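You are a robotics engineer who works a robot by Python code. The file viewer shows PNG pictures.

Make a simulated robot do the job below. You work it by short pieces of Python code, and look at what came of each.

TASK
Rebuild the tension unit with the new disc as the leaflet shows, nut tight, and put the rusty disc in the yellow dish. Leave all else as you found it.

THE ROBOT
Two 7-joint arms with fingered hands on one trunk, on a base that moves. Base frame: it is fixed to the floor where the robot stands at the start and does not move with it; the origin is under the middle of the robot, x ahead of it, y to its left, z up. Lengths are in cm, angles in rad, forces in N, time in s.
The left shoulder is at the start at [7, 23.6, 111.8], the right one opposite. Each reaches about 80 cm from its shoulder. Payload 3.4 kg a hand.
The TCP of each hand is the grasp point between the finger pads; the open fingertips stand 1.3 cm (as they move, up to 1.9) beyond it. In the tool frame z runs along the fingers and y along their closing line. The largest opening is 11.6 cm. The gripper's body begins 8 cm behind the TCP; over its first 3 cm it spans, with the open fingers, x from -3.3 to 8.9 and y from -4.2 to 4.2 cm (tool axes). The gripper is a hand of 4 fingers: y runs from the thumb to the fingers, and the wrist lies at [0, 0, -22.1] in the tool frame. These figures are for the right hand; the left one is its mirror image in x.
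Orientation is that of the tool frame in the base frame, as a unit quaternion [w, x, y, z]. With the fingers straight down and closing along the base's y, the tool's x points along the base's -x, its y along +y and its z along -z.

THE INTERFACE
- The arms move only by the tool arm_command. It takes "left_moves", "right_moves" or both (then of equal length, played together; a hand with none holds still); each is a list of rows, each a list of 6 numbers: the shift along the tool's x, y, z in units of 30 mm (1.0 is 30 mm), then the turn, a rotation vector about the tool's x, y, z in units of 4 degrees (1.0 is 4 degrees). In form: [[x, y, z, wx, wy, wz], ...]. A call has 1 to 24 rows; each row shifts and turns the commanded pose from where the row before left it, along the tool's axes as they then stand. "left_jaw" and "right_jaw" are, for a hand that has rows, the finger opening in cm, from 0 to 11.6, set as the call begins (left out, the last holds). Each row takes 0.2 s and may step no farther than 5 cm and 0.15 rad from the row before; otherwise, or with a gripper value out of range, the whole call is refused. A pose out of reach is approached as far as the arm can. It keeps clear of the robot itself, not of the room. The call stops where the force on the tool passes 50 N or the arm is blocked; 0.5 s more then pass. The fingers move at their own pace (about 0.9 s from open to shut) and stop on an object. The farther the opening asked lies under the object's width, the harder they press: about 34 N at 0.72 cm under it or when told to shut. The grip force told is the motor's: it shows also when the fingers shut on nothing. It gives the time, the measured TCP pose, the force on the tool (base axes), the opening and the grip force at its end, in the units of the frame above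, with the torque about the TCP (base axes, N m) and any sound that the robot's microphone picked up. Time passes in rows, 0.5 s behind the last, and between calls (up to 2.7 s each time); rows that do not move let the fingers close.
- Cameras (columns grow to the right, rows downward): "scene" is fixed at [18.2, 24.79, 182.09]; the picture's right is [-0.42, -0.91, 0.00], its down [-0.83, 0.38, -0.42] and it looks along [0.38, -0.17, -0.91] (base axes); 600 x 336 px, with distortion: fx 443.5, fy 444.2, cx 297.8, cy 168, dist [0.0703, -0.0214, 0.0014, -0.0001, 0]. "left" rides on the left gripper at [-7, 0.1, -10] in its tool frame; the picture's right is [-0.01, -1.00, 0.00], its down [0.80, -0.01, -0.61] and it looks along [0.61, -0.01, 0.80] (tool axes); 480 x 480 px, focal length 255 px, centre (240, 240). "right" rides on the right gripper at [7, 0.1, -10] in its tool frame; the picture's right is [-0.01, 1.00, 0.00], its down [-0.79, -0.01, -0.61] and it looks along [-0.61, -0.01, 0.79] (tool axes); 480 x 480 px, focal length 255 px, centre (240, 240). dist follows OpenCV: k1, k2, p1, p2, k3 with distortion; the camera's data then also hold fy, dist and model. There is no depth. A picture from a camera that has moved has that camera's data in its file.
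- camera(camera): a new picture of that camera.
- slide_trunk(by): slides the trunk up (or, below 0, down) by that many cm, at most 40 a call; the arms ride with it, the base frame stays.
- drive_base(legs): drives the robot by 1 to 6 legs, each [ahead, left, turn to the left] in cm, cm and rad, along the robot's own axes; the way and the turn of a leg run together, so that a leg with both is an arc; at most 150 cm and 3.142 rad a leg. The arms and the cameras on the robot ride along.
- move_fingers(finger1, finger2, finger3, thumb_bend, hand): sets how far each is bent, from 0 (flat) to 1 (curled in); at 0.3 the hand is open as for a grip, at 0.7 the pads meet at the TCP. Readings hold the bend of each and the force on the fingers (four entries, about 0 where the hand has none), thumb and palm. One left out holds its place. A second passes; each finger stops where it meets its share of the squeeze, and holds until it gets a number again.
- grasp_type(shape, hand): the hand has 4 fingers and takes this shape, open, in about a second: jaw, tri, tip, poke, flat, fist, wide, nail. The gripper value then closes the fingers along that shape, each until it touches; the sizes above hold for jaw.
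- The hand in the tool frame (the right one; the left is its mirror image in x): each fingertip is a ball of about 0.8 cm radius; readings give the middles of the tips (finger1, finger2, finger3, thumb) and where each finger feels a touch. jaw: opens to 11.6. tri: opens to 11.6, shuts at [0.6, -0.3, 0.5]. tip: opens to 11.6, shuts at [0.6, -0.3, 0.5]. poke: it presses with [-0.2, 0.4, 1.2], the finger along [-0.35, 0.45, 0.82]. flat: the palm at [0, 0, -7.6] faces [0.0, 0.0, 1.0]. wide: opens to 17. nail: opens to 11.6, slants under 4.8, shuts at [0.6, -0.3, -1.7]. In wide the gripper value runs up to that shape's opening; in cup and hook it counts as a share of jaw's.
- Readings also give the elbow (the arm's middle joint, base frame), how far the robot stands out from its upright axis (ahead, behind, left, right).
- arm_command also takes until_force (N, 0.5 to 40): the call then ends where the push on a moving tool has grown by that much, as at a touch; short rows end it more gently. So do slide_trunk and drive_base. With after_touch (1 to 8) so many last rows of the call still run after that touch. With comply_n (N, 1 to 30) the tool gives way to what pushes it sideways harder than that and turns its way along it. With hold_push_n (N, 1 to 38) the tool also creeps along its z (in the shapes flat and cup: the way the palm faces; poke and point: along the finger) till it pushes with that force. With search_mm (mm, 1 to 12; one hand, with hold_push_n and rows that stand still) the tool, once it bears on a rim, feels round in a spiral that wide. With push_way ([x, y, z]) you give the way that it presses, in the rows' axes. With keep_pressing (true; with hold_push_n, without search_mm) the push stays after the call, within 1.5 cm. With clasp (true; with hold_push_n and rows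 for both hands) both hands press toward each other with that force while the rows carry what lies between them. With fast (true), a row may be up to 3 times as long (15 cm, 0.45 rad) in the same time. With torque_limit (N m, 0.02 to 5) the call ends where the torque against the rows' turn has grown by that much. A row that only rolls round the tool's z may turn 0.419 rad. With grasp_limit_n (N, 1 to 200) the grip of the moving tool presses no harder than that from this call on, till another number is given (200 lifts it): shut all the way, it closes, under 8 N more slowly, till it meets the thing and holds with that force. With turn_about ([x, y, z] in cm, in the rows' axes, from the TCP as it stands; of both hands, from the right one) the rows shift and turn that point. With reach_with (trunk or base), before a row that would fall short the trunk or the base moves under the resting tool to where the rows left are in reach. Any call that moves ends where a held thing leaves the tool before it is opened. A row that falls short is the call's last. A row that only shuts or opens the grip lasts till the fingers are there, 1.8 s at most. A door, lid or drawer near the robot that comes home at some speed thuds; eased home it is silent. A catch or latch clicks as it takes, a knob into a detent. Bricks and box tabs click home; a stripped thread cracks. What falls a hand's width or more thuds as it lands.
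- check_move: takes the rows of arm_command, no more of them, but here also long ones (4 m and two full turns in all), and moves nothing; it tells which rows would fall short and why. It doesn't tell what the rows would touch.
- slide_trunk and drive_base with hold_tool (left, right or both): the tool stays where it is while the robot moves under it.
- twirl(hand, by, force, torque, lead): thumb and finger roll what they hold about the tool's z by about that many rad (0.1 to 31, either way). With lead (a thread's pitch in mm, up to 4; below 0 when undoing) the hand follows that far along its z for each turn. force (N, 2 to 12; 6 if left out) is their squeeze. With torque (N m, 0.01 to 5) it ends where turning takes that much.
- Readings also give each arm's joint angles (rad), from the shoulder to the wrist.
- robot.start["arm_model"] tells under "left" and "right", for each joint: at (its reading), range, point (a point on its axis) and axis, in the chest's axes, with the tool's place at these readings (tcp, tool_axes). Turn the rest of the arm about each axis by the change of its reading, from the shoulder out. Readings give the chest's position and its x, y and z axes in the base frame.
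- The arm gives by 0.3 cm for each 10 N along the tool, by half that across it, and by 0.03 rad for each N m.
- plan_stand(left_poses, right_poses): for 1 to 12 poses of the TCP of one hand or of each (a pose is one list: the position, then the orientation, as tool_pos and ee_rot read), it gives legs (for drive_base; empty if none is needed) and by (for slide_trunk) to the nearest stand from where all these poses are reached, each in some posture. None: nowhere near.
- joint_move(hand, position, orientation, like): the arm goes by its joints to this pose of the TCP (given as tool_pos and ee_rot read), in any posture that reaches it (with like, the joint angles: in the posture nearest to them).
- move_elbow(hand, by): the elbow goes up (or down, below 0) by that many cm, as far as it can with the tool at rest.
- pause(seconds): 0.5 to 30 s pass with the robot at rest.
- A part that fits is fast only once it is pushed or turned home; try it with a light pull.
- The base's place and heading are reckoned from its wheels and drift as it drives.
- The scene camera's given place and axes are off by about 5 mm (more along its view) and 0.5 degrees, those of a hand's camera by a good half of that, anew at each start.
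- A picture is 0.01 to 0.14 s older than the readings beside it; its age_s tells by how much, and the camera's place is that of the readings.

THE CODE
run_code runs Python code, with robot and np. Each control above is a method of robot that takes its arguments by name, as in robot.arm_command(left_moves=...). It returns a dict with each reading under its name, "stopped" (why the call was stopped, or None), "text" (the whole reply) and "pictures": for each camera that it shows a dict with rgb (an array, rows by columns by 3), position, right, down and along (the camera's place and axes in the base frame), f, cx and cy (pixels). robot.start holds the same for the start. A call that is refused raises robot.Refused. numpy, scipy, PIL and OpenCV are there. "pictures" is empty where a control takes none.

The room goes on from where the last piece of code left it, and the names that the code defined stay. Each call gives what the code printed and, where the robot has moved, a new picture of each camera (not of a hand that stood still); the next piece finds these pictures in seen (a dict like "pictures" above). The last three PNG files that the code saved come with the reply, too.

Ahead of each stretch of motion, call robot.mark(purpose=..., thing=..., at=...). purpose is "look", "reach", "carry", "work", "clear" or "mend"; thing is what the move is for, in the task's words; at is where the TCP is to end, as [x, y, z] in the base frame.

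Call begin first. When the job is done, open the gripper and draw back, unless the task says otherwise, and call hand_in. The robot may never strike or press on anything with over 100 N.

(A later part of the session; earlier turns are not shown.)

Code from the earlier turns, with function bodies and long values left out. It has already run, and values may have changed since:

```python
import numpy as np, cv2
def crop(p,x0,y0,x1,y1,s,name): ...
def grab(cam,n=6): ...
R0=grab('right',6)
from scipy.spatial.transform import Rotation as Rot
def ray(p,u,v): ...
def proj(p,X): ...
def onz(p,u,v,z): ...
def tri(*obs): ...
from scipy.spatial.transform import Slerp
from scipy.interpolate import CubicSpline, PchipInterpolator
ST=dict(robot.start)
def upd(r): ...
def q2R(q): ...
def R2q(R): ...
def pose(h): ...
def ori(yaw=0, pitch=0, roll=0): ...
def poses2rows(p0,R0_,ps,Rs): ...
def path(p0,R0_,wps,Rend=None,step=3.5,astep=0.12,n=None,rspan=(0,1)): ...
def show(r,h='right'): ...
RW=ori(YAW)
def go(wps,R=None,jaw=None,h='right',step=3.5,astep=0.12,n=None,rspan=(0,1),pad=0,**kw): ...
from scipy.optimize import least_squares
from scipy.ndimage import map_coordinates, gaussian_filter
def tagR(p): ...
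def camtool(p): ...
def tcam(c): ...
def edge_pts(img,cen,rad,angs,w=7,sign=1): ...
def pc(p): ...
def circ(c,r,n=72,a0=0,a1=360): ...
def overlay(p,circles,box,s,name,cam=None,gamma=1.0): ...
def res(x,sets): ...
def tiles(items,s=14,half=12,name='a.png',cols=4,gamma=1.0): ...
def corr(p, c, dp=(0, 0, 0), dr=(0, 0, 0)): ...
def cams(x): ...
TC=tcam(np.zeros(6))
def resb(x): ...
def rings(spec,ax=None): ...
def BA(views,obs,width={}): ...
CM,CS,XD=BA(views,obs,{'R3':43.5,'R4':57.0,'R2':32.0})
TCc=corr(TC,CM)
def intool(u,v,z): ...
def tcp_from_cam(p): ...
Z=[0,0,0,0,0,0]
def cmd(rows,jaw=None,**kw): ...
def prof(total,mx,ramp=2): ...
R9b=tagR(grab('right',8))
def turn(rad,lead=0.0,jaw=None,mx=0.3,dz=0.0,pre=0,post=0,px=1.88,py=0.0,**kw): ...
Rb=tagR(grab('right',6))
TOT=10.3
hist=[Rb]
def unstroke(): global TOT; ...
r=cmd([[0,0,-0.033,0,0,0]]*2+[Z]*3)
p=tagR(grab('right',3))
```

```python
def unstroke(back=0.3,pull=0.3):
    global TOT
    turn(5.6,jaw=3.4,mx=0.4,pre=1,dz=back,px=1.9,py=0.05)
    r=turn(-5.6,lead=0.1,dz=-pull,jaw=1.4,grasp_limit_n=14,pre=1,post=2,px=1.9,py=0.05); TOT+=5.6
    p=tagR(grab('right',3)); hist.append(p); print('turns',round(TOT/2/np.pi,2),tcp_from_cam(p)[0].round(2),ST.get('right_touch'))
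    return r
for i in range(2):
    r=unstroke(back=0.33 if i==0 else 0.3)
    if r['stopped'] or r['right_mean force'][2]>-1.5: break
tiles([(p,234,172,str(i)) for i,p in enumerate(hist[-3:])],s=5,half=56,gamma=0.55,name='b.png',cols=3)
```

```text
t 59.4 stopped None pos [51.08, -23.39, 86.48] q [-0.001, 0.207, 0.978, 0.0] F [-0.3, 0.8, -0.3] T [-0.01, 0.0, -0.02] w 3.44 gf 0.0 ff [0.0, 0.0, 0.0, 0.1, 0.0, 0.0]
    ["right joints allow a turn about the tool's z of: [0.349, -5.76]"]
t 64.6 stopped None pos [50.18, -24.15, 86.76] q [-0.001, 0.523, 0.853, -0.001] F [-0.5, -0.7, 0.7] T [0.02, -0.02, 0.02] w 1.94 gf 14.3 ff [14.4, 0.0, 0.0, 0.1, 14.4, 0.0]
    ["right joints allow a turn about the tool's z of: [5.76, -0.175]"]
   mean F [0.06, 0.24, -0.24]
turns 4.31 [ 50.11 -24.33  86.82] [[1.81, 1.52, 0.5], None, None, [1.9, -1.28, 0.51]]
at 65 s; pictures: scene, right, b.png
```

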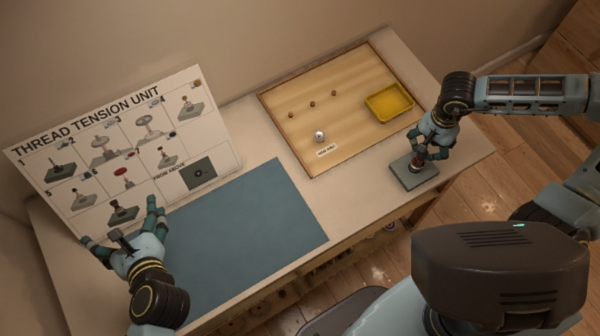

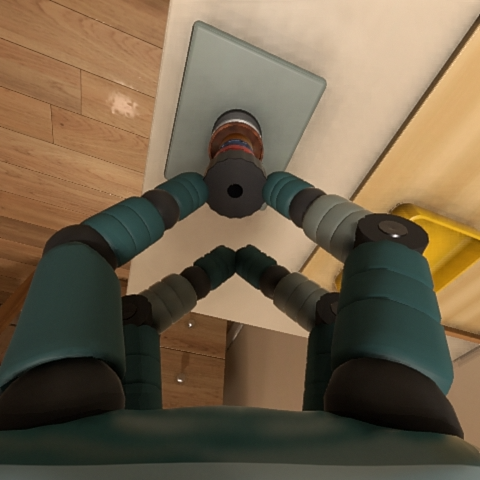

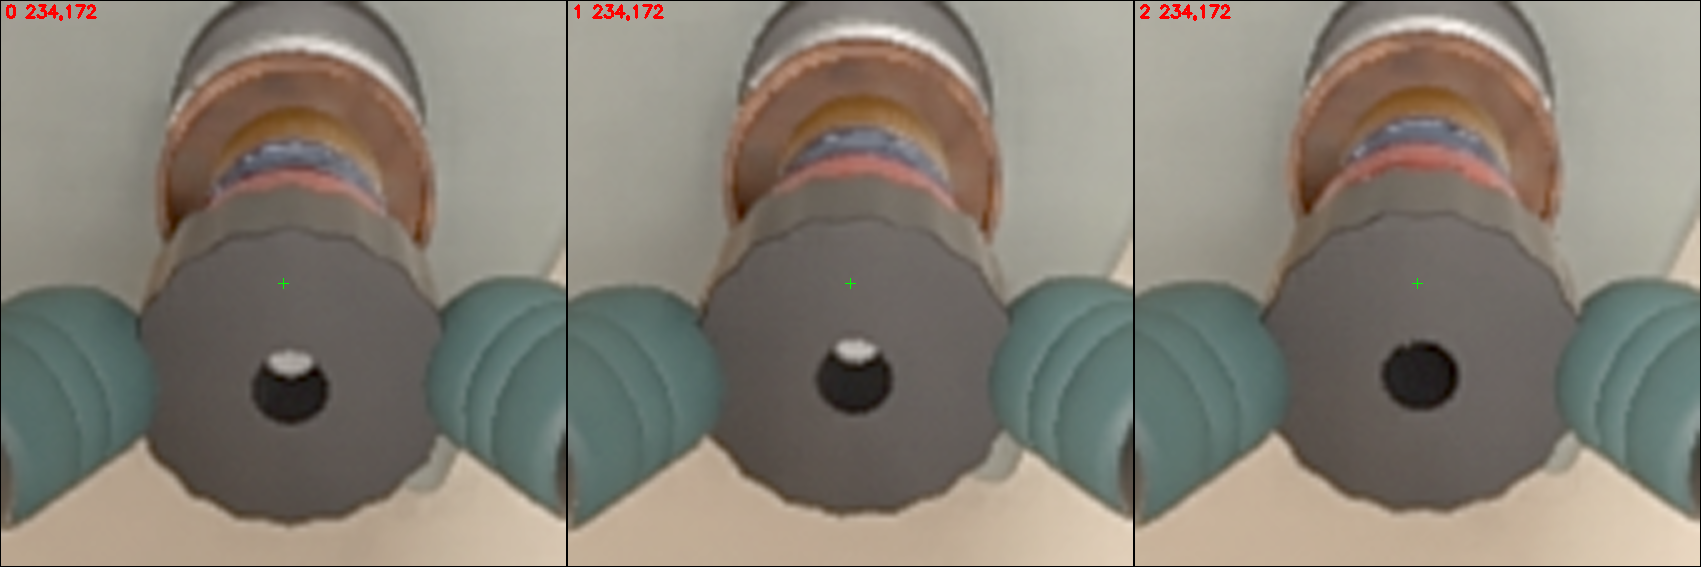

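```python
PX=1.88
def est_pose(p=None):
    t,R=pose('right')
    if p is not None:
        t2,R2_=tcp_from_cam(p); t=(t+t2)/2; R=Rot.concatenate([R,R2_]).mean()
    return t,R
def pinch(t,R): return t+R.apply([PX,0,0])
def prows(wps,Rend,p=None,step=3.0,astep=0.14,rspan=(0,1),n=None):
    # path of the pinch point (at the TCP's height)
    t0,R0_=est_pose(p); pts=np.array([pinch(t0,R0_)]+[np.array(w,float) for w in wps])
    d=np.r_[0,np.cumsum(np.maximum(np.linalg.norm(np.diff(pts,axis=0),axis=1),1e-6))]
    f=PchipInterpolator(d/d[-1],pts,axis=0); sl=Slerp([0,1],Rot.concatenate([R0_,Rend]))
    for m in([n] if n else range(2,25)):
        t=np.arange(1,m+1)/m; s=0.25*t+0.75*(0.5-0.5*np.cos(np.pi*t))
        sr=np.clip((t-rspan[0])/(rspan[1]-rspan[0]),0,1); sr=0.75*sr+0.25*(0.5-0.5*np.cos(np.pi*sr))
        Rs=sl(sr); Rs=[Rs[i] for i in range(m)]
        ps=[q-R.apply([PX,0,0]) for q,R in zip(f(s),Rs)]
        rows=poses2rows(t0,R0_,ps,Rs); a=np.array(rows)
        if np.linalg.norm(a[:,:3],axis=1).max()*3<=step and np.radians(np.linalg.norm(a[:,3:],axis=1).max()*4)<=astep: break
    return rows
NUTOFF=est_pose(hist[-1]); P0=pinch(*NUTOFF); print(P0)
NP=np.array([54.0,-35.0])
rows=prows([P0+[0,0,1.6],[50.5,-26,89.0],[53.7,-34,83],[NP[0],NP[1],78.4]],ori(170),p=hist[-1],rspan=(0.1,1))
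print(len(rows),robot.check_move(right_moves=rows)['text'])
robot.mark(purpose='carry',thing='nut',at=[52.1,-34.7,77.3])
r=cmd(rows)
Rn=tagR(grab('right',3)); print(pinch(*est_pose(Rn)))
```

```text
[ 49.29562194 -22.56528368  86.79157909]
21 every row is in reach
right fingertips at the last pose, as now bent (base frame): [[53.7, -36.9, 77.9], [50.2, -34.9, 78.4], [50.4, -33.7, 78.4], [54.3, -33.2, 78.1]]
t 69.4 stopped None pos [52.05, -34.56, 78.53] q [-0.001, 0.996, -0.085, 0.001] F [-0.4, 0.1, 0.1] T [-0.03, 0.01, 0.01] w 1.94 gf 13.7 ff [14.3, 0.0, 0.0, 0.0, 14.3, 0.1]
    ["right joints allow a turn about the tool's z of: [4.189, -2.094]"]
[ 53.93666591 -34.88575389  78.51783437]
at 69 s; pictures: scene, right
```

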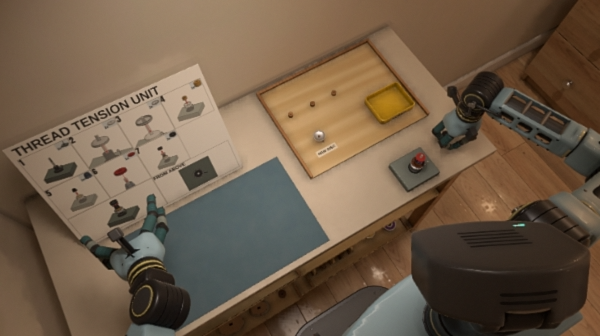

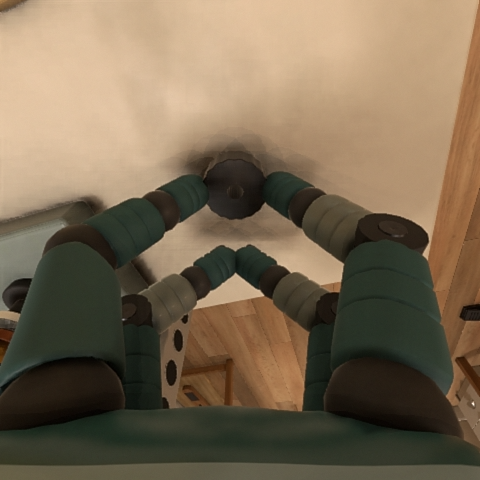

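```python
def down(d,stepcm=0.2,**kw):
    n=int(np.ceil(abs(d)/stepcm)); return cmd([[0,0,d/n/3,0,0,0]]*n,**kw)
r=down(2.0,0.2,until_force=2.5)
Rn2=tagR(grab('right',3)); print(pinch(*est_pose(Rn2)),ST['right_fingertips'],ST.get('right_touch'))
tiles([(Rn,234,182,'a'),(Rn2,234,182,'b')],s=6,half=56,gamma=0.55,name='b.png',cols=2)
```

```text
t 71.1 stopped stopped in row 6 (right hand): the force on the tool changed by as much as was asked; the commanded pose now lies on the row's line, as far along as the tool got pos [52.15, -34.63, 77.77] q [0.0, 0.996, -0.085, 0.002] F [-0.7, 0.0, 0.5] T [0.03, 0.01, -0.02] w 1.94 gf 14.2 ff [15.0, 0.0, 0.0, 0.0, 14.9, 0.1]
    ["right joints allow a turn about the tool's z of: [4.189, -2.094]", "stopped in row 6 (right hand): the force on the tool changed by as much as was asked; the commanded pose now lies on the row's line, as far along as the tool got"]
[ 54.02672731 -34.94018072  77.79039426] [[1.86, 2.02, 0.46], [-1.94, 0.55, -0.03], [-1.99, -0.61, -0.06], [1.82, -1.79, 0.4]] [[1.82, 1.58, 0.5], None, None, [1.8, -1.28, 0.45]]
at 71 s; pictures: scene, right, b.png
```

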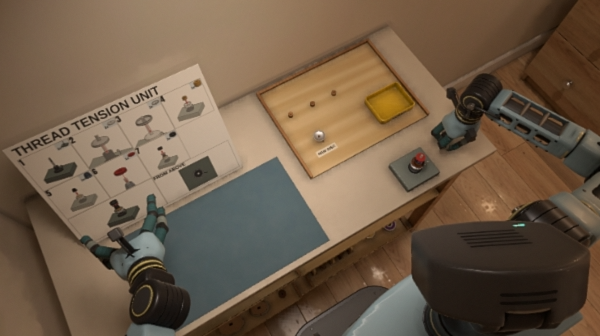

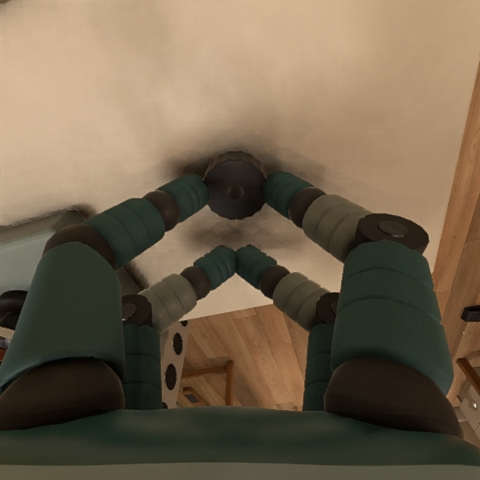

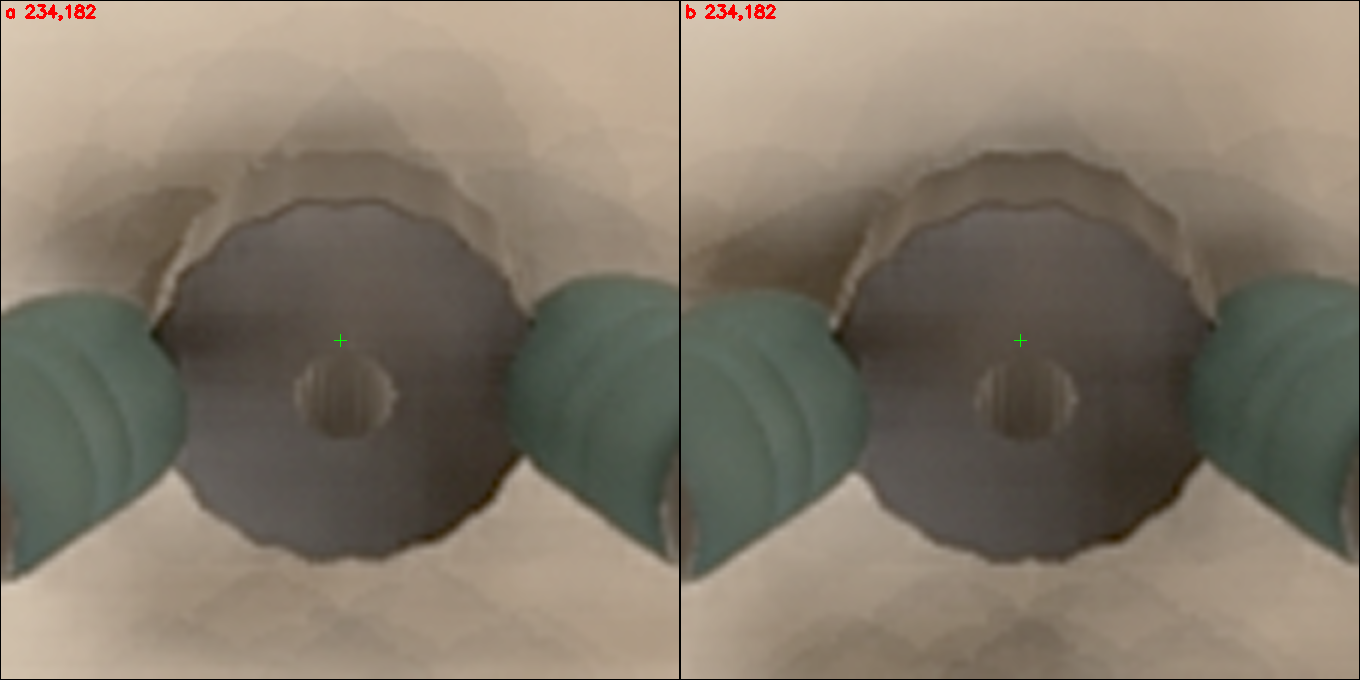

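```python
PARK={'nut':(pinch(*est_pose(Rn2)),est_pose(Rn2)[1])}
q=PARK['nut'][0]
AXP=np.array([49.27,-22.57])
robot.mark(purpose='reach',thing='red washer',at=[50.8,-21.5,87.6])
rows=prows([q+[0,0,3],[53.6,-34,85],[52,-29.5,88.6],[AXP[0],AXP[1],87.6]],RW,p=Rn2,rspan=(0.12,1))
print(len(rows))
r=cmd([Z]+rows,jaw=3.4)
Rw=tagR(grab('right',6)); print(pinch(*est_pose(Rw)))
overlay(Rw,[],(190,120,280,225),12,'a.png',gamma=0.6)
S3=grab('scene',4); crop(S3,385,125,475,195,12,'b.png')
```

```text
22
t 77.0 stopped None pos [50.89, -21.45, 87.57] q [-0.001, -0.309, 0.951, -0.004] F [0.0, -0.7, -0.4] T [-0.02, 0.02, -0.01] w 3.5 gf 0.0 ff [0.0, 0.1, 0.0, 0.0, 0.1, 0.0]
    ["right joints allow a turn about the tool's z of: [1.047, -4.887]"]
[ 49.3414353  -22.58292198  87.59536035]
at 77 s; pictures: scene, right, a.png, b.png
```

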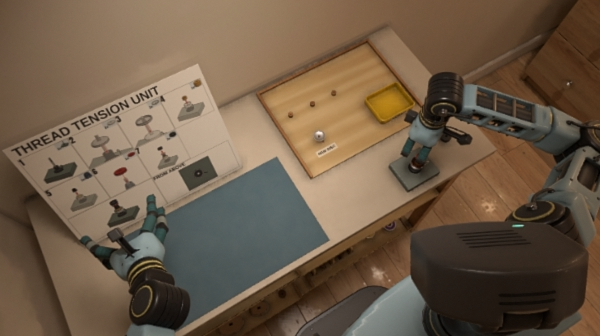

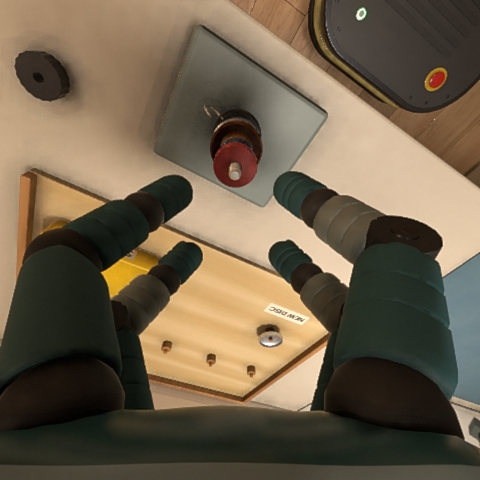

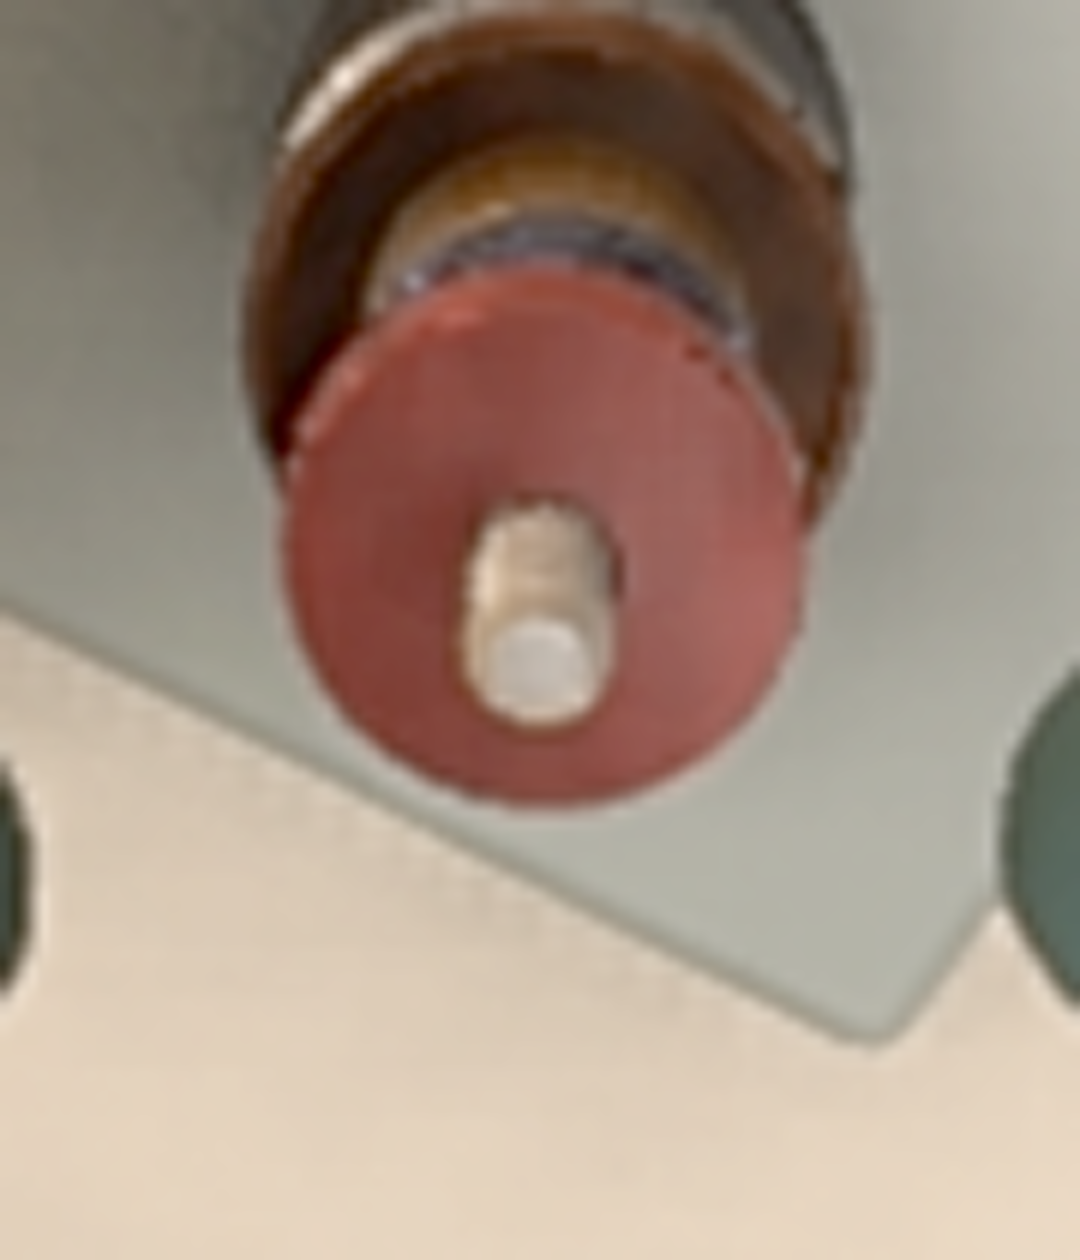

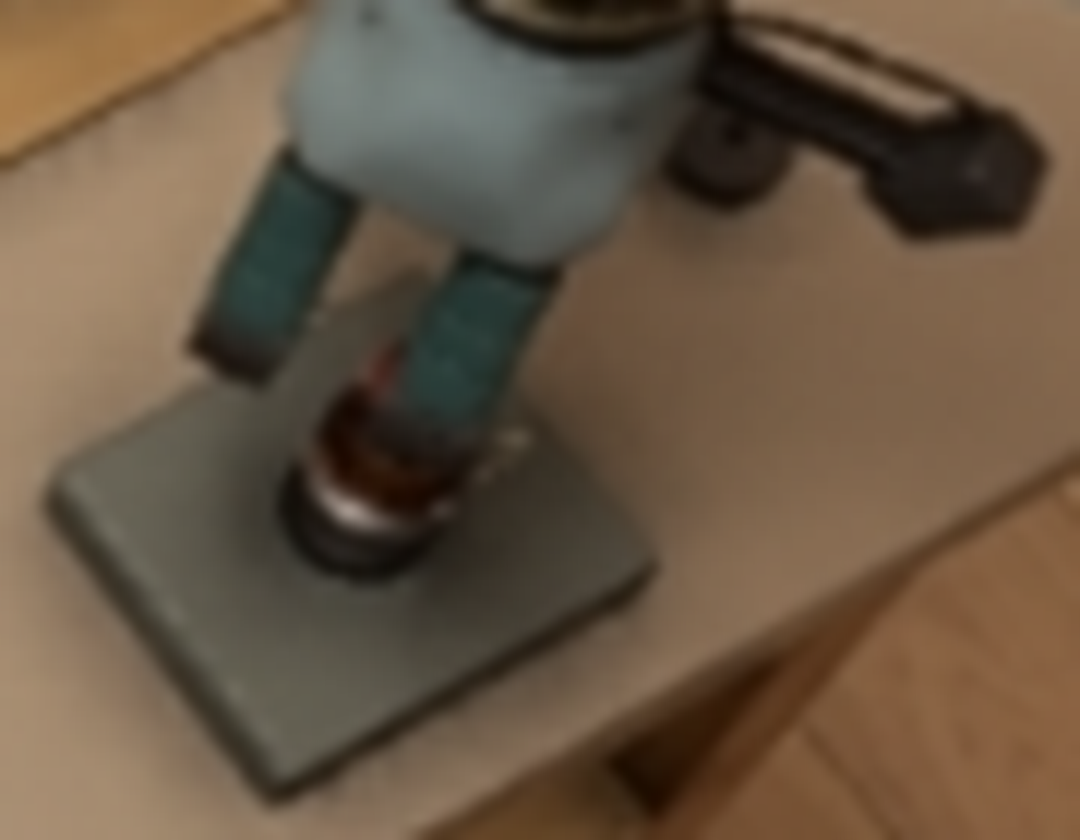

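```python
def fitcirc(p,cam,c0,r0,z,a0=0,a1=360,w=2.5,sign=0,ch=None,n=40,it=3,verbose=True):
    # fit a level circle at height z (cam's frame) to edges; angles in the cam frame's xy
    img=p['rgb'].astype(float); img=np.stack([gaussian_filter(img[...,i],0.5) for i in range(3)],2)
    c=np.array(c0[:2],float); r=r0
    angs=np.concatenate([np.linspace(a,b,n) for a,b in(zip(a0,a1) if np.ndim(a0) else[(a0,a1)])])
    for _ in range(it):
        pts=[]
        for a in np.radians(angs):
            d=np.array([np.cos(a),np.sin(a),0]); X=np.r_[c,z]+r*d
            uv=proj(cam,X)[0]; nn=proj(cam,X+0.01*d)[0]-uv; nn/=np.linalg.norm(nn)
            t=np.arange(-w,w,0.1); q=uv+t[:,None]*nn
            v=np.stack([map_coordinates(img[int(uv[1])-10:int(uv[1])+11,int(uv[0])-10:int(uv[0])+11,i],[q[:,1]-int(uv[1])+10,q[:,0]-int(uv[0])+10],order=3) for i in range(3)],1)
            g=np.gradient(v,axis=0)
            g=np.linalg.norm(g,axis=1) if ch is None and sign==0 else (g@np.array(ch if ch is not None else[1,1,1.]))*(sign or 1)
            i=np.argmax(g); pts.append(onz(cam,*q[i],z)[:2])
        pts=np.array(pts)
        s=least_squares(lambda x:np.linalg.norm(pts-x[:2],axis=1)-x[2],np.r_[c,r],loss='soft_l1',f_scale=0.015); c,r=s.x[:2],s.x[2]
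    if verbose: print('circle z',z,'c',c.round(3),'r',round(r,3),'rms',np.median(abs(s.fun)).round(3))
    return np.r_[c,z],r
tw,Rw_=est_pose(Rw); print(tw)
for z in(1.7,1.85,2.0): print('tip',z,intool(190+540/12-.5,120+660/12-.5,z))
for z in(2.6,2.8,3.0):
    c=intool(190+543/12-.5,120+560/12-.5,z); fitcirc(Rw,TCc,c,1.12,z,80,280,ch=[-1,1,1])
for z in(5.6,5.8,6.0):
    c=intool(190+556/12-.5,120+335/12-.5,z); fitcirc(Rw,TCc,c,1.56,z,-105,105)
print('axis in tool',Rw_.inv().apply(np.r_[AXP,85]-tw),Rw_.inv().apply([0,0,-1]))
spec=[(86.25,1.33),(85.1,1.33),(84.8,1.12),(84.3,1.12),(82.75,1.05),(81.8,1.56),(81.2,1.56),(80.55,1.56),(78.37,1.56)]
overlay(R0,rings(spec,XD['nut'][:2]),(298,225,352,292),18,'a.png',cam=CS['R0'],gamma=0.6);
crop(Rw,5,40,85,110,12,'b.png')
```

```text
[ 50.86335588 -21.47924555  87.58787182]
tip 1.7 [2.01780624 0.03684058 1.7       ]
tip 1.85 [1.95434857 0.03270018 1.85      ]
tip 2.0 [1.89089091 0.02855977 2.        ]
circle z 2.6 c [2.049 0.044] r 1.108 rms 0.005
circle z 2.8 c [1.972 0.039] r 1.127 rms 0.005
circle z 3.0 c [1.893 0.034] r 1.144 rms 0.005
circle z 5.6 c [2.128 0.067] r 1.565 rms 0.05
circle z 5.8 c [2.064 0.064] r 1.587 rms 0.052
circle z 6.0 c [1.884 0.04 ] r 1.611 rms 0.018
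axis in tool [1.91990518 0.06962473 2.59513493] [-0.00398326  0.0066374   0.99997004]
at 77 s; pictures: a.png, b.png
```

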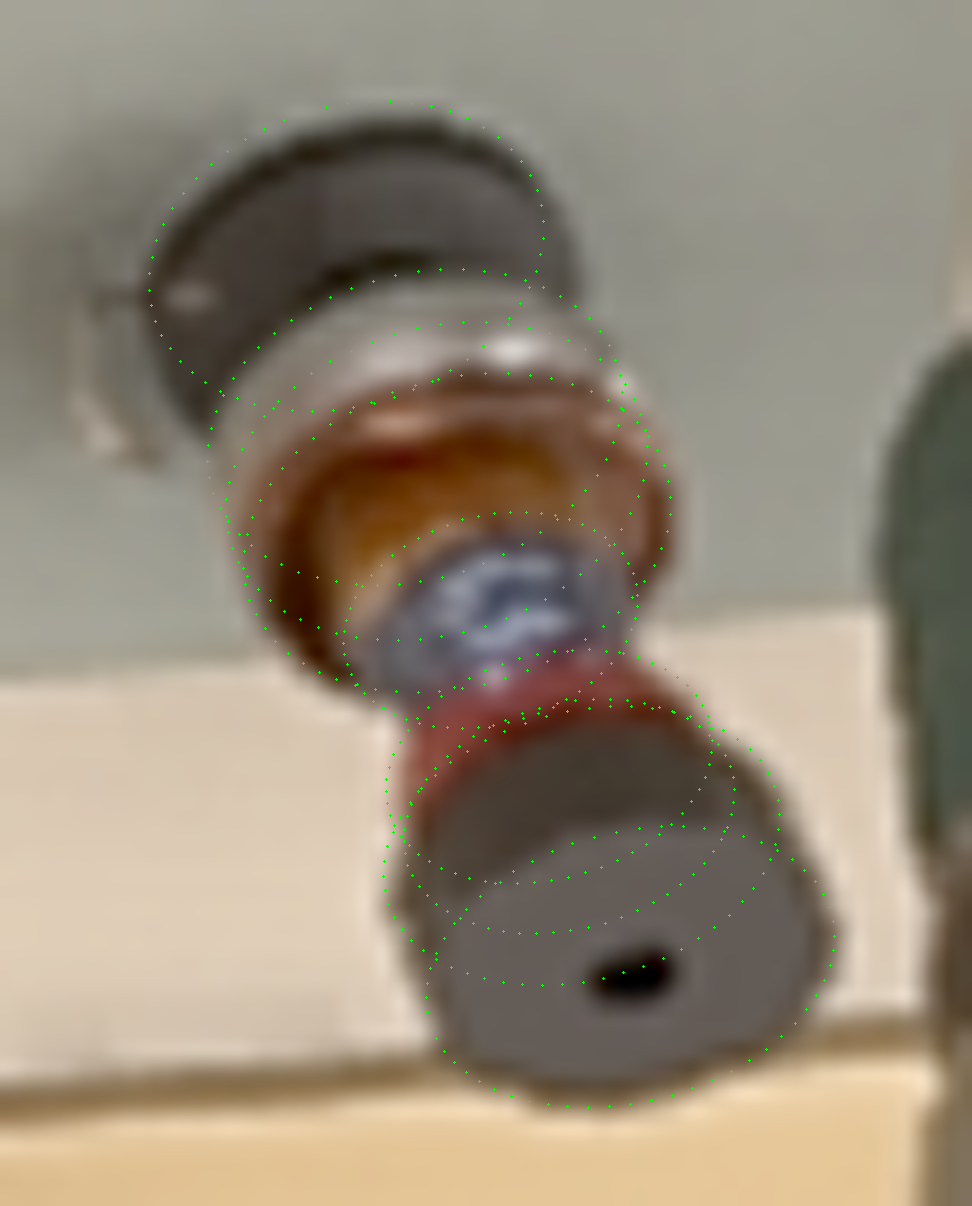

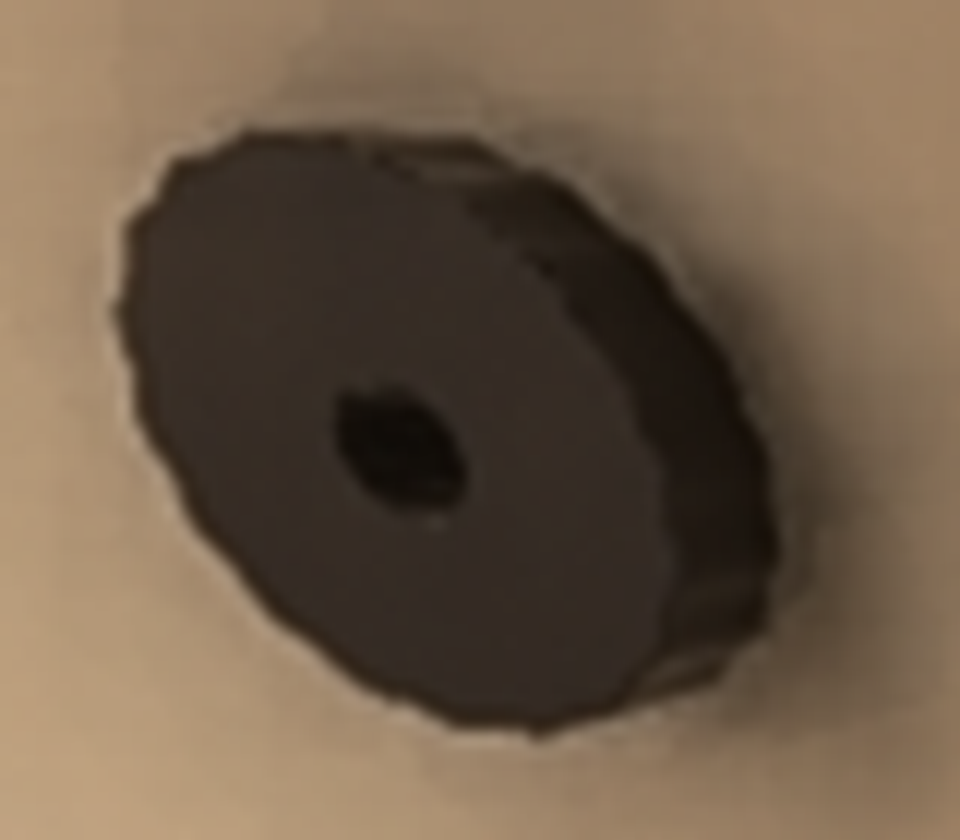

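```python
def rel(dx,dy,dz,R=None,jaw=None,n=None,**kw):
    # shift in the tool's axes, with a small turn to the wanted orientation about the pinch
    t0,R0_=pose('right'); d=np.array([dx,dy,dz],float)
    w=np.zeros(3) if R is None else np.degrees((R0_.inv()*R).as_rotvec())/4
    n=n or max(1,int(np.ceil(np.linalg.norm(d)/0.9)))
    s=np.diff(np.r_[0,np.sin(np.pi/2*np.arange(1,n+1)/n)])
    if R is not None: kw['turn_about']=[PX,0,0]
    return cmd([list(d*k/3)+list(w*k) for k in s],jaw=jaw,**kw)
robot.mark(purpose='reach',thing='red washer',at=[50.8,-21.5,85.15])
r=rel(0.06,0.05,2.46,R=RW,jaw=3.1)
Rw2=tagR(grab('right',6)); print(pinch(*est_pose(Rw2)),ST['right_fingertips'])
for z in(0.2,0.4,0.6):
    c,rr=fitcirc(Rw2,TCc,[1.9,0],1.12,z,110,250,ch=[-1,1,1],w=4)
overlay(Rw2,[circ([1.88,0,0.4],1.12)],(175,120,295,235),10,'a.png',cam=TCc,gamma=0.6);
```

```text
t 78.0 stopped None pos [50.62, -21.58, 85.19] q [0.001, -0.308, 0.951, 0.001] F [-0.8, -0.6, 1.0] T [0.01, 0.01, 0.0] w 2.95 gf 0.0 ff [0.1, 0.0, 0.0, 0.0, 0.0, 0.1]
    ["right joints allow a turn about the tool's z of: [1.222, -4.887]"]
[ 49.18956514 -22.663233    85.19300013] [[1.97, 2.25, 0.57], [-1.94, 2.34, 0.5], [-1.96, -2.35, 0.53], [1.95, -2.36, 0.5]]
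circle z 0.2 c [2.013 0.051] r 1.092 rms 0.005
circle z 0.4 c [1.914 0.045] r 1.113 rms 0.005
circle z 0.6 c [1.819 0.039] r 1.137 rms 0.004
at 78 s; pictures: scene, right, a.png
```

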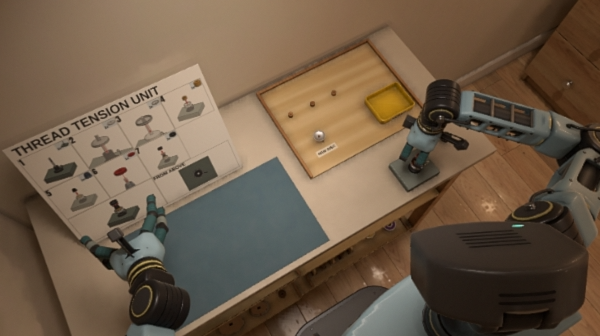

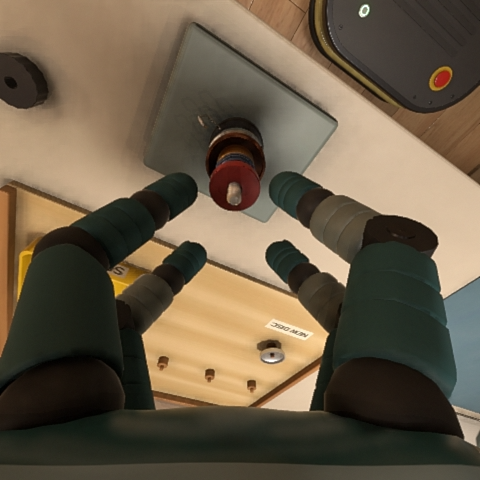

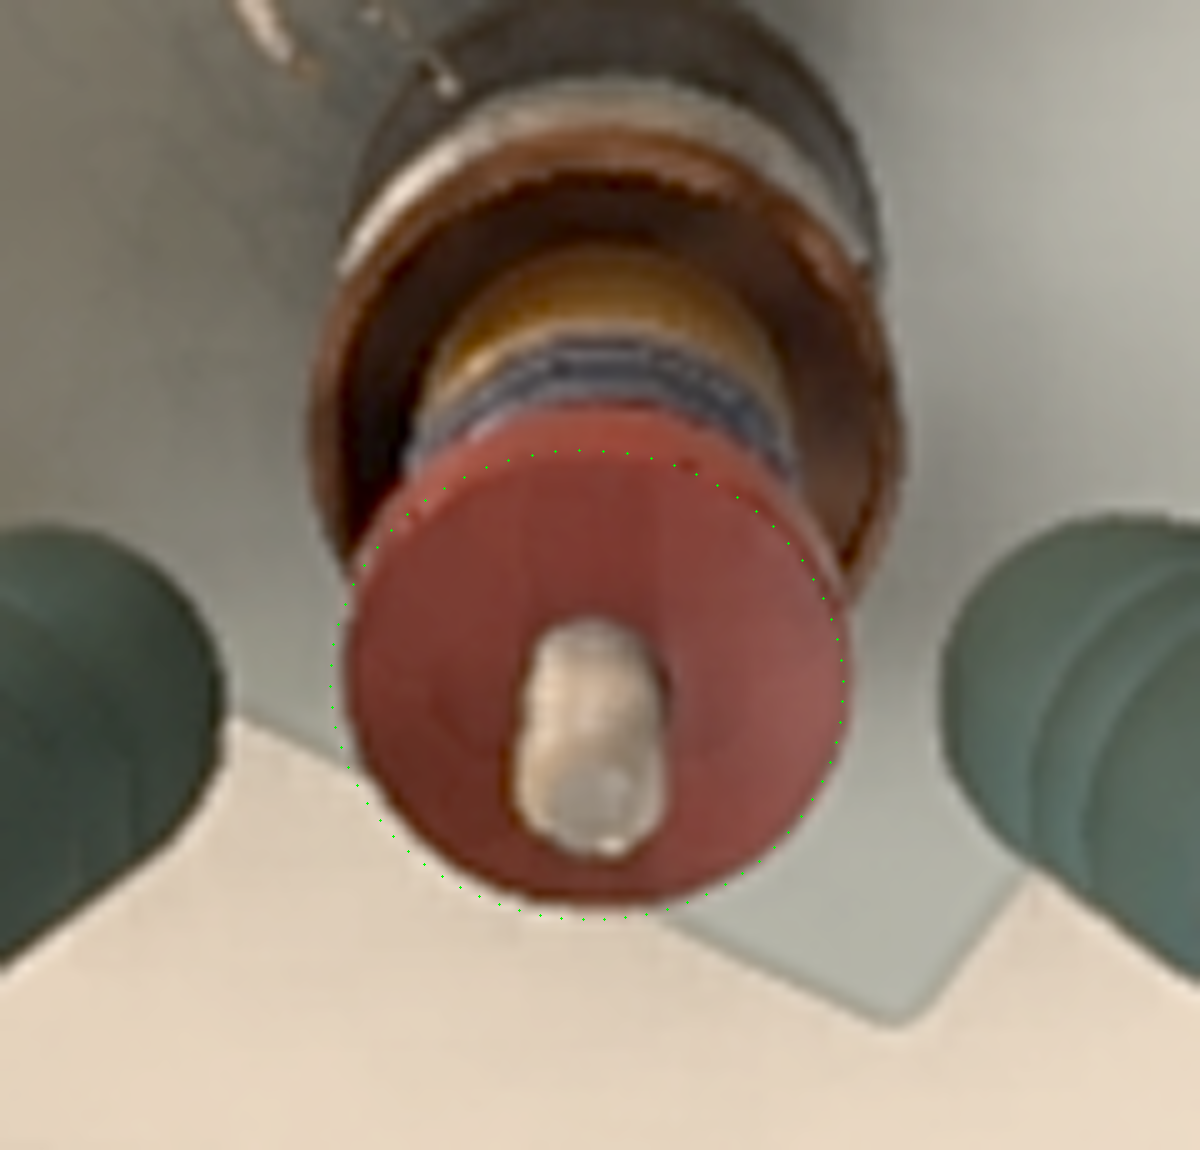

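```python
r=cmd([Z],jaw=1.2,grasp_limit_n=7); print(ST['right_fingertips'],ST.get('right_touch'))
Rw3=tagR(grab('right',6)); print(pinch(*est_pose(Rw3)))
if min(ST['right_finger forces'][0],ST['right_finger forces'][4])>2:
    robot.mark(purpose='carry',thing='red washer',at=[55,-10.5,77.7])
    r=cmd([[0,0,-d/3,0,0,0] for d in(0.3,0.5,0.6,0.6,0.4)],until_force=6); print(ST['right_fingertips'],ST.get('right_touch'))
Rw4=tagR(grab('right',6)); print(pinch(*est_pose(Rw4)))
tiles([(Rw3,234,172,'a'),(Rw4,234,172,'b')],s=7,half=52,gamma=0.6,name='a.png',cols=2)
```

```text
t 80.0 stopped None pos [50.64, -21.47, 85.31] q [-0.001, -0.308, 0.951, 0.004] F [0.5, -1.1, 3.3] T [-0.06, 0.04, 0.01] w 1.43 gf 6.0 ff [1.0, 0.0, 0.0, 0.0, 2.9, 0.0]
    ["right joints allow a turn about the tool's z of: [1.222, -4.887]"]
[[1.88, 1.16, 0.25], [-1.94, 1.21, 0.28], [-1.97, -1.05, 0.27], [1.83, -1.07, 0.31]] [[1.81, 1.0, 0.85], None, None, [1.82, -0.99, 0.91]]
[ 49.23441006 -22.5912111   85.30567773]
[ 49.23441006 -22.5912111   85.30567773]
at 80 s; pictures: scene, right, a.png
```

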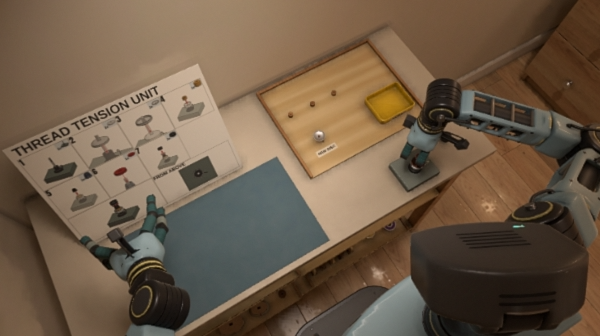

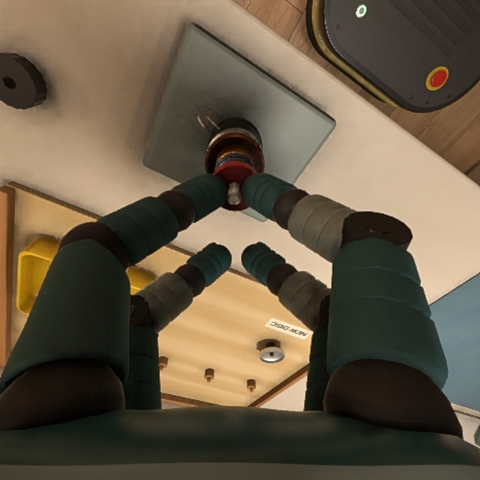

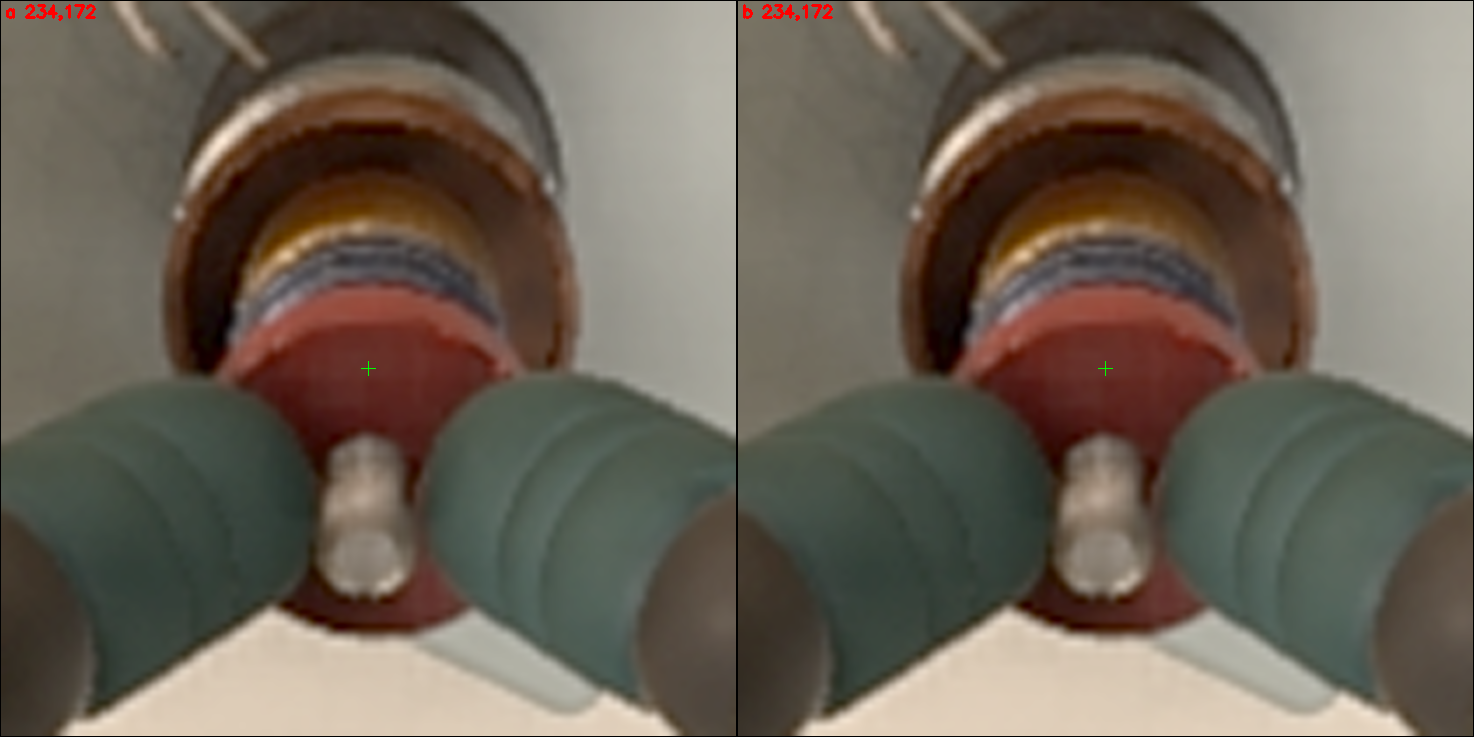

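```python
TCc_old=dict(TCc)
CM_old=CM.copy()
Atc=np.array([TC['right'],TC['down'],TC['along']])
CM=CM_old.copy(); CM[:3]+=Atc@np.array([0,0,0.4]); TCc=corr(TC,CM); print(TCc['position'],TCc_old['position'])
robot.mark(purpose='mend',thing='red washer',at=[50.7,-21.5,84.68])
r=cmd([Z,[0,0.005,0.11,0,0,0],[0,0.005,0.07,0,0,0]],jaw=3.0)
Rw5=tagR(grab('right',6)); print(pinch(*est_pose(Rw5)),ST['right_fingertips'])
for z in(0.2,0.4,0.6):
    c,rr=fitcirc(Rw5,TCc,[1.9,0],1.12,z,110,250,ch=[-1,1,1],w=4)
def ball(c,cam,r=0.8):
    d=np.array(c)-cam['position']; L=np.linalg.norm(d); d/=L; a=np.cross(d,[0,1,0]); a/=np.linalg.norm(a); b=np.cross(d,a)
    t=np.linspace(0,2*np.pi,48); return np.array(c)+r*(np.outer(np.cos(t),a)+np.outer(np.sin(t),b))
yy=np.abs(np.array(ST['right_fingertips'])[:,1]).mean()
overlay(Rw5,[circ([1.88,0,0.35],1.12)]+[ball([sx*1.9,sy*yy,0.5],TCc) for sx in(1,-1) for sy in(1,-1)],(155,130,315,280),8,'a.png',cam=TCc,gamma=0.6);
```

```text
[ 6.88677165  0.35452442 -9.40916616] [ 6.88677165  0.35452442 -9.80916616]
t 81.9 stopped None pos [50.65, -21.47, 84.54] q [0.0, -0.308, 0.951, 0.003] F [-0.1, -0.4, 0.4] T [-0.04, -0.05, 0.0] w 2.94 gf 0.1 ff [0.1, 0.1, 0.1, 0.0, 0.0, 0.0]
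    ["right joints allow a turn about the tool's z of: [1.222, -4.887]"]
[ 49.1705913  -22.61031895  84.6052265 ] [[1.79, 2.31, 0.55], [-1.88, 2.3, 0.56], [-1.91, -2.28, 0.56], [1.91, -2.32, 0.48]]
circle z 0.2 c [1.88  0.043] r 1.111 rms 0.005
circle z 0.4 c [1.775 0.036] r 1.134 rms 0.005
circle z 0.6 c [1.672 0.029] r 1.158 rms 0.004
at 82 s; pictures: scene, right, a.png
```

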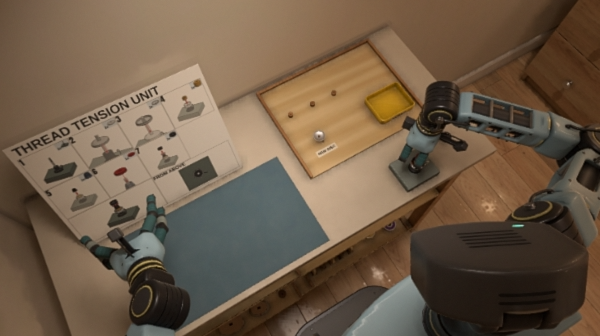

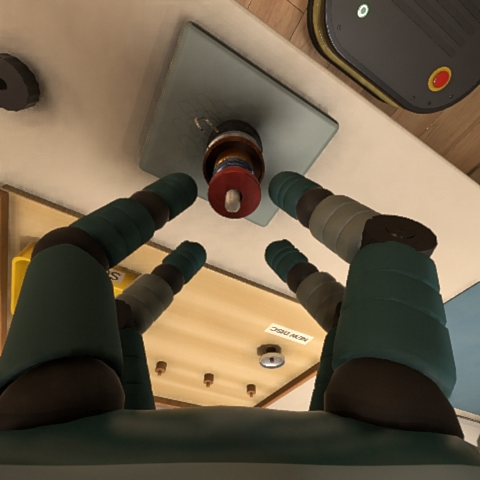

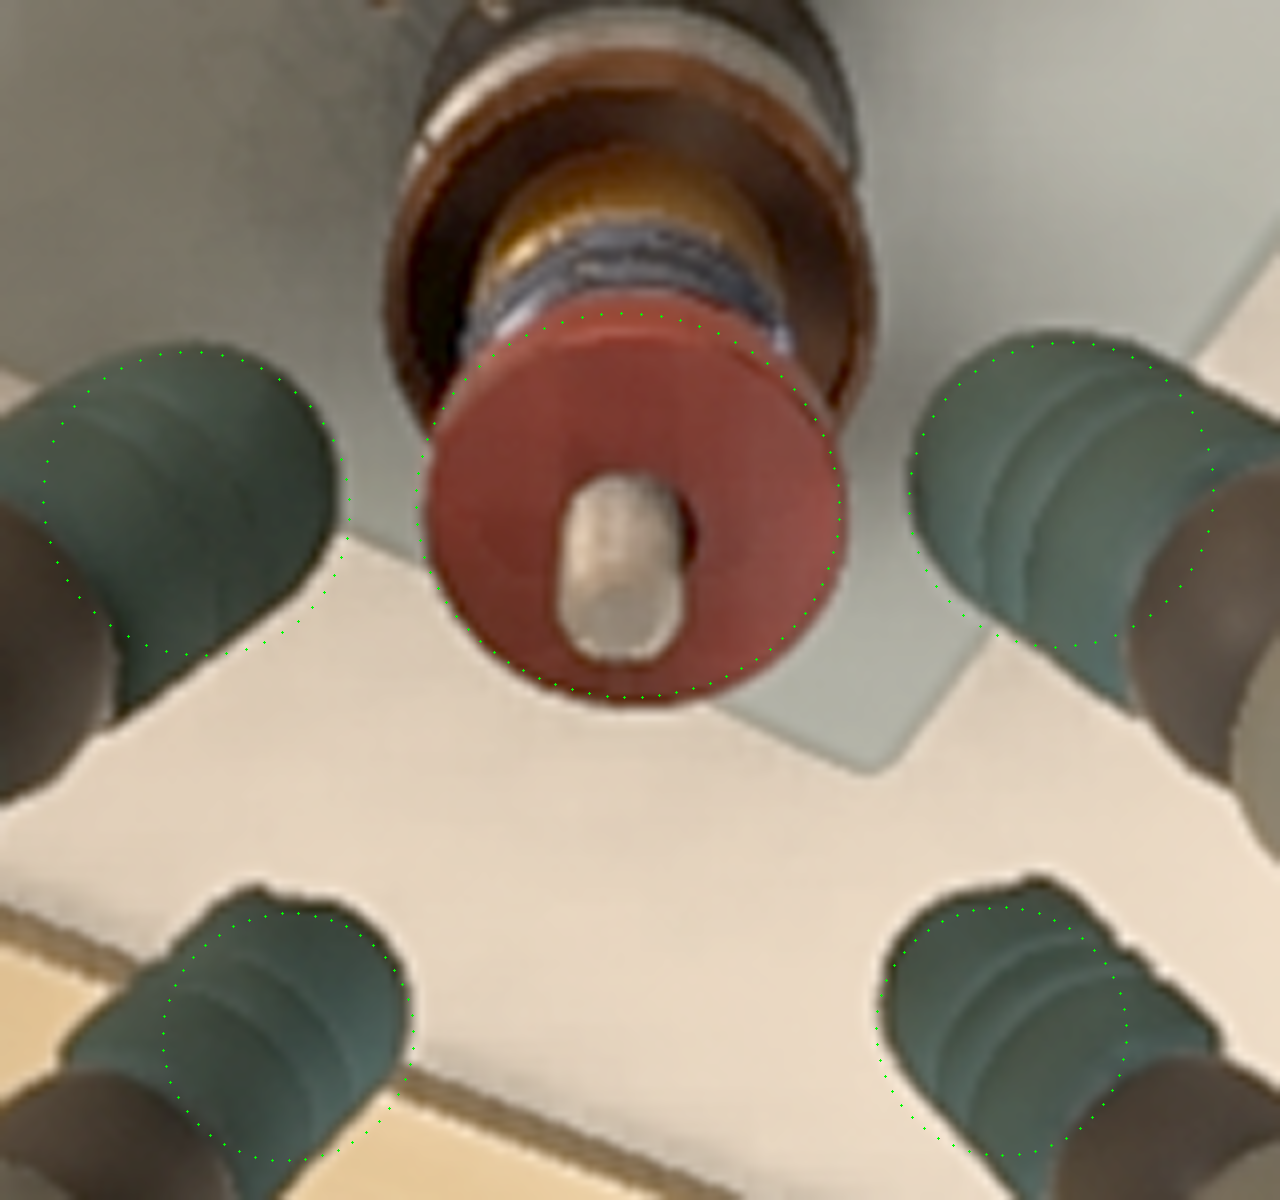

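```python
r=cmd([Z],jaw=1.2,grasp_limit_n=7); print(ST['right_fingertips'],ST.get('right_touch'))
Rw3=tagR(grab('right',6)); print(pinch(*est_pose(Rw3)))
if min(ST['right_finger forces'][0],ST['right_finger forces'][4])>2:
    robot.mark(purpose='carry',thing='red washer',at=[55,-10.5,77.4])
    r=cmd([[0,0,-d/3,0,0,0] for d in(0.3,0.5,0.6,0.6,0.4)],until_force=6); print(ST['right_fingertips'],ST.get('right_touch'))
Rw4=tagR(grab('right',6)); print(pinch(*est_pose(Rw4)))
tiles([(Rw3,234,172,'a'),(Rw4,234,172,'b')],s=7,half=52,gamma=0.6,name='a.png',cols=2)
```

```text
t 83.1 stopped None pos [50.61, -21.52, 84.53] q [0.0, -0.308, 0.951, 0.003] F [0.3, 0.0, 0.2] T [0.01, -0.03, -0.01] w 1.6 gf 7.4 ff [6.5, 0.0, 0.0, 0.1, 6.5, 0.1]
    ["right joints allow a turn about the tool's z of: [1.222, -4.887]"]
[[1.89, 1.66, 0.43], [-1.84, 0.6, 0.15], [-1.86, -0.82, 0.01], [1.94, -1.75, 0.5]] [[1.89, 1.09, 0.45], None, None, [1.68, -1.12, 0.51]]
[ 49.13031865 -22.66036538  84.59509838]
t 84.6 stopped None pos [50.86, -21.43, 86.88] q [0.0, -0.308, 0.951, 0.003] F [-0.6, 0.7, -0.4] T [-0.03, -0.01, 0.03] w 1.53 gf 7.0 ff [6.4, 0.0, 0.0, 0.0, 6.2, 0.1]
    ["right joints allow a turn about the tool's z of: [1.222, -4.887]"]
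[[1.89, 1.66, 0.43], [-1.84, 0.6, 0.15], [-1.86, -0.82, 0.01], [1.91, -1.59, 0.51]] [[1.79, 1.21, 0.45], None, None, [1.69, -1.2, 0.48]]
[ 49.35909843 -22.51969036  86.85336395]
at 85 s; pictures: scene, right, a.png
```

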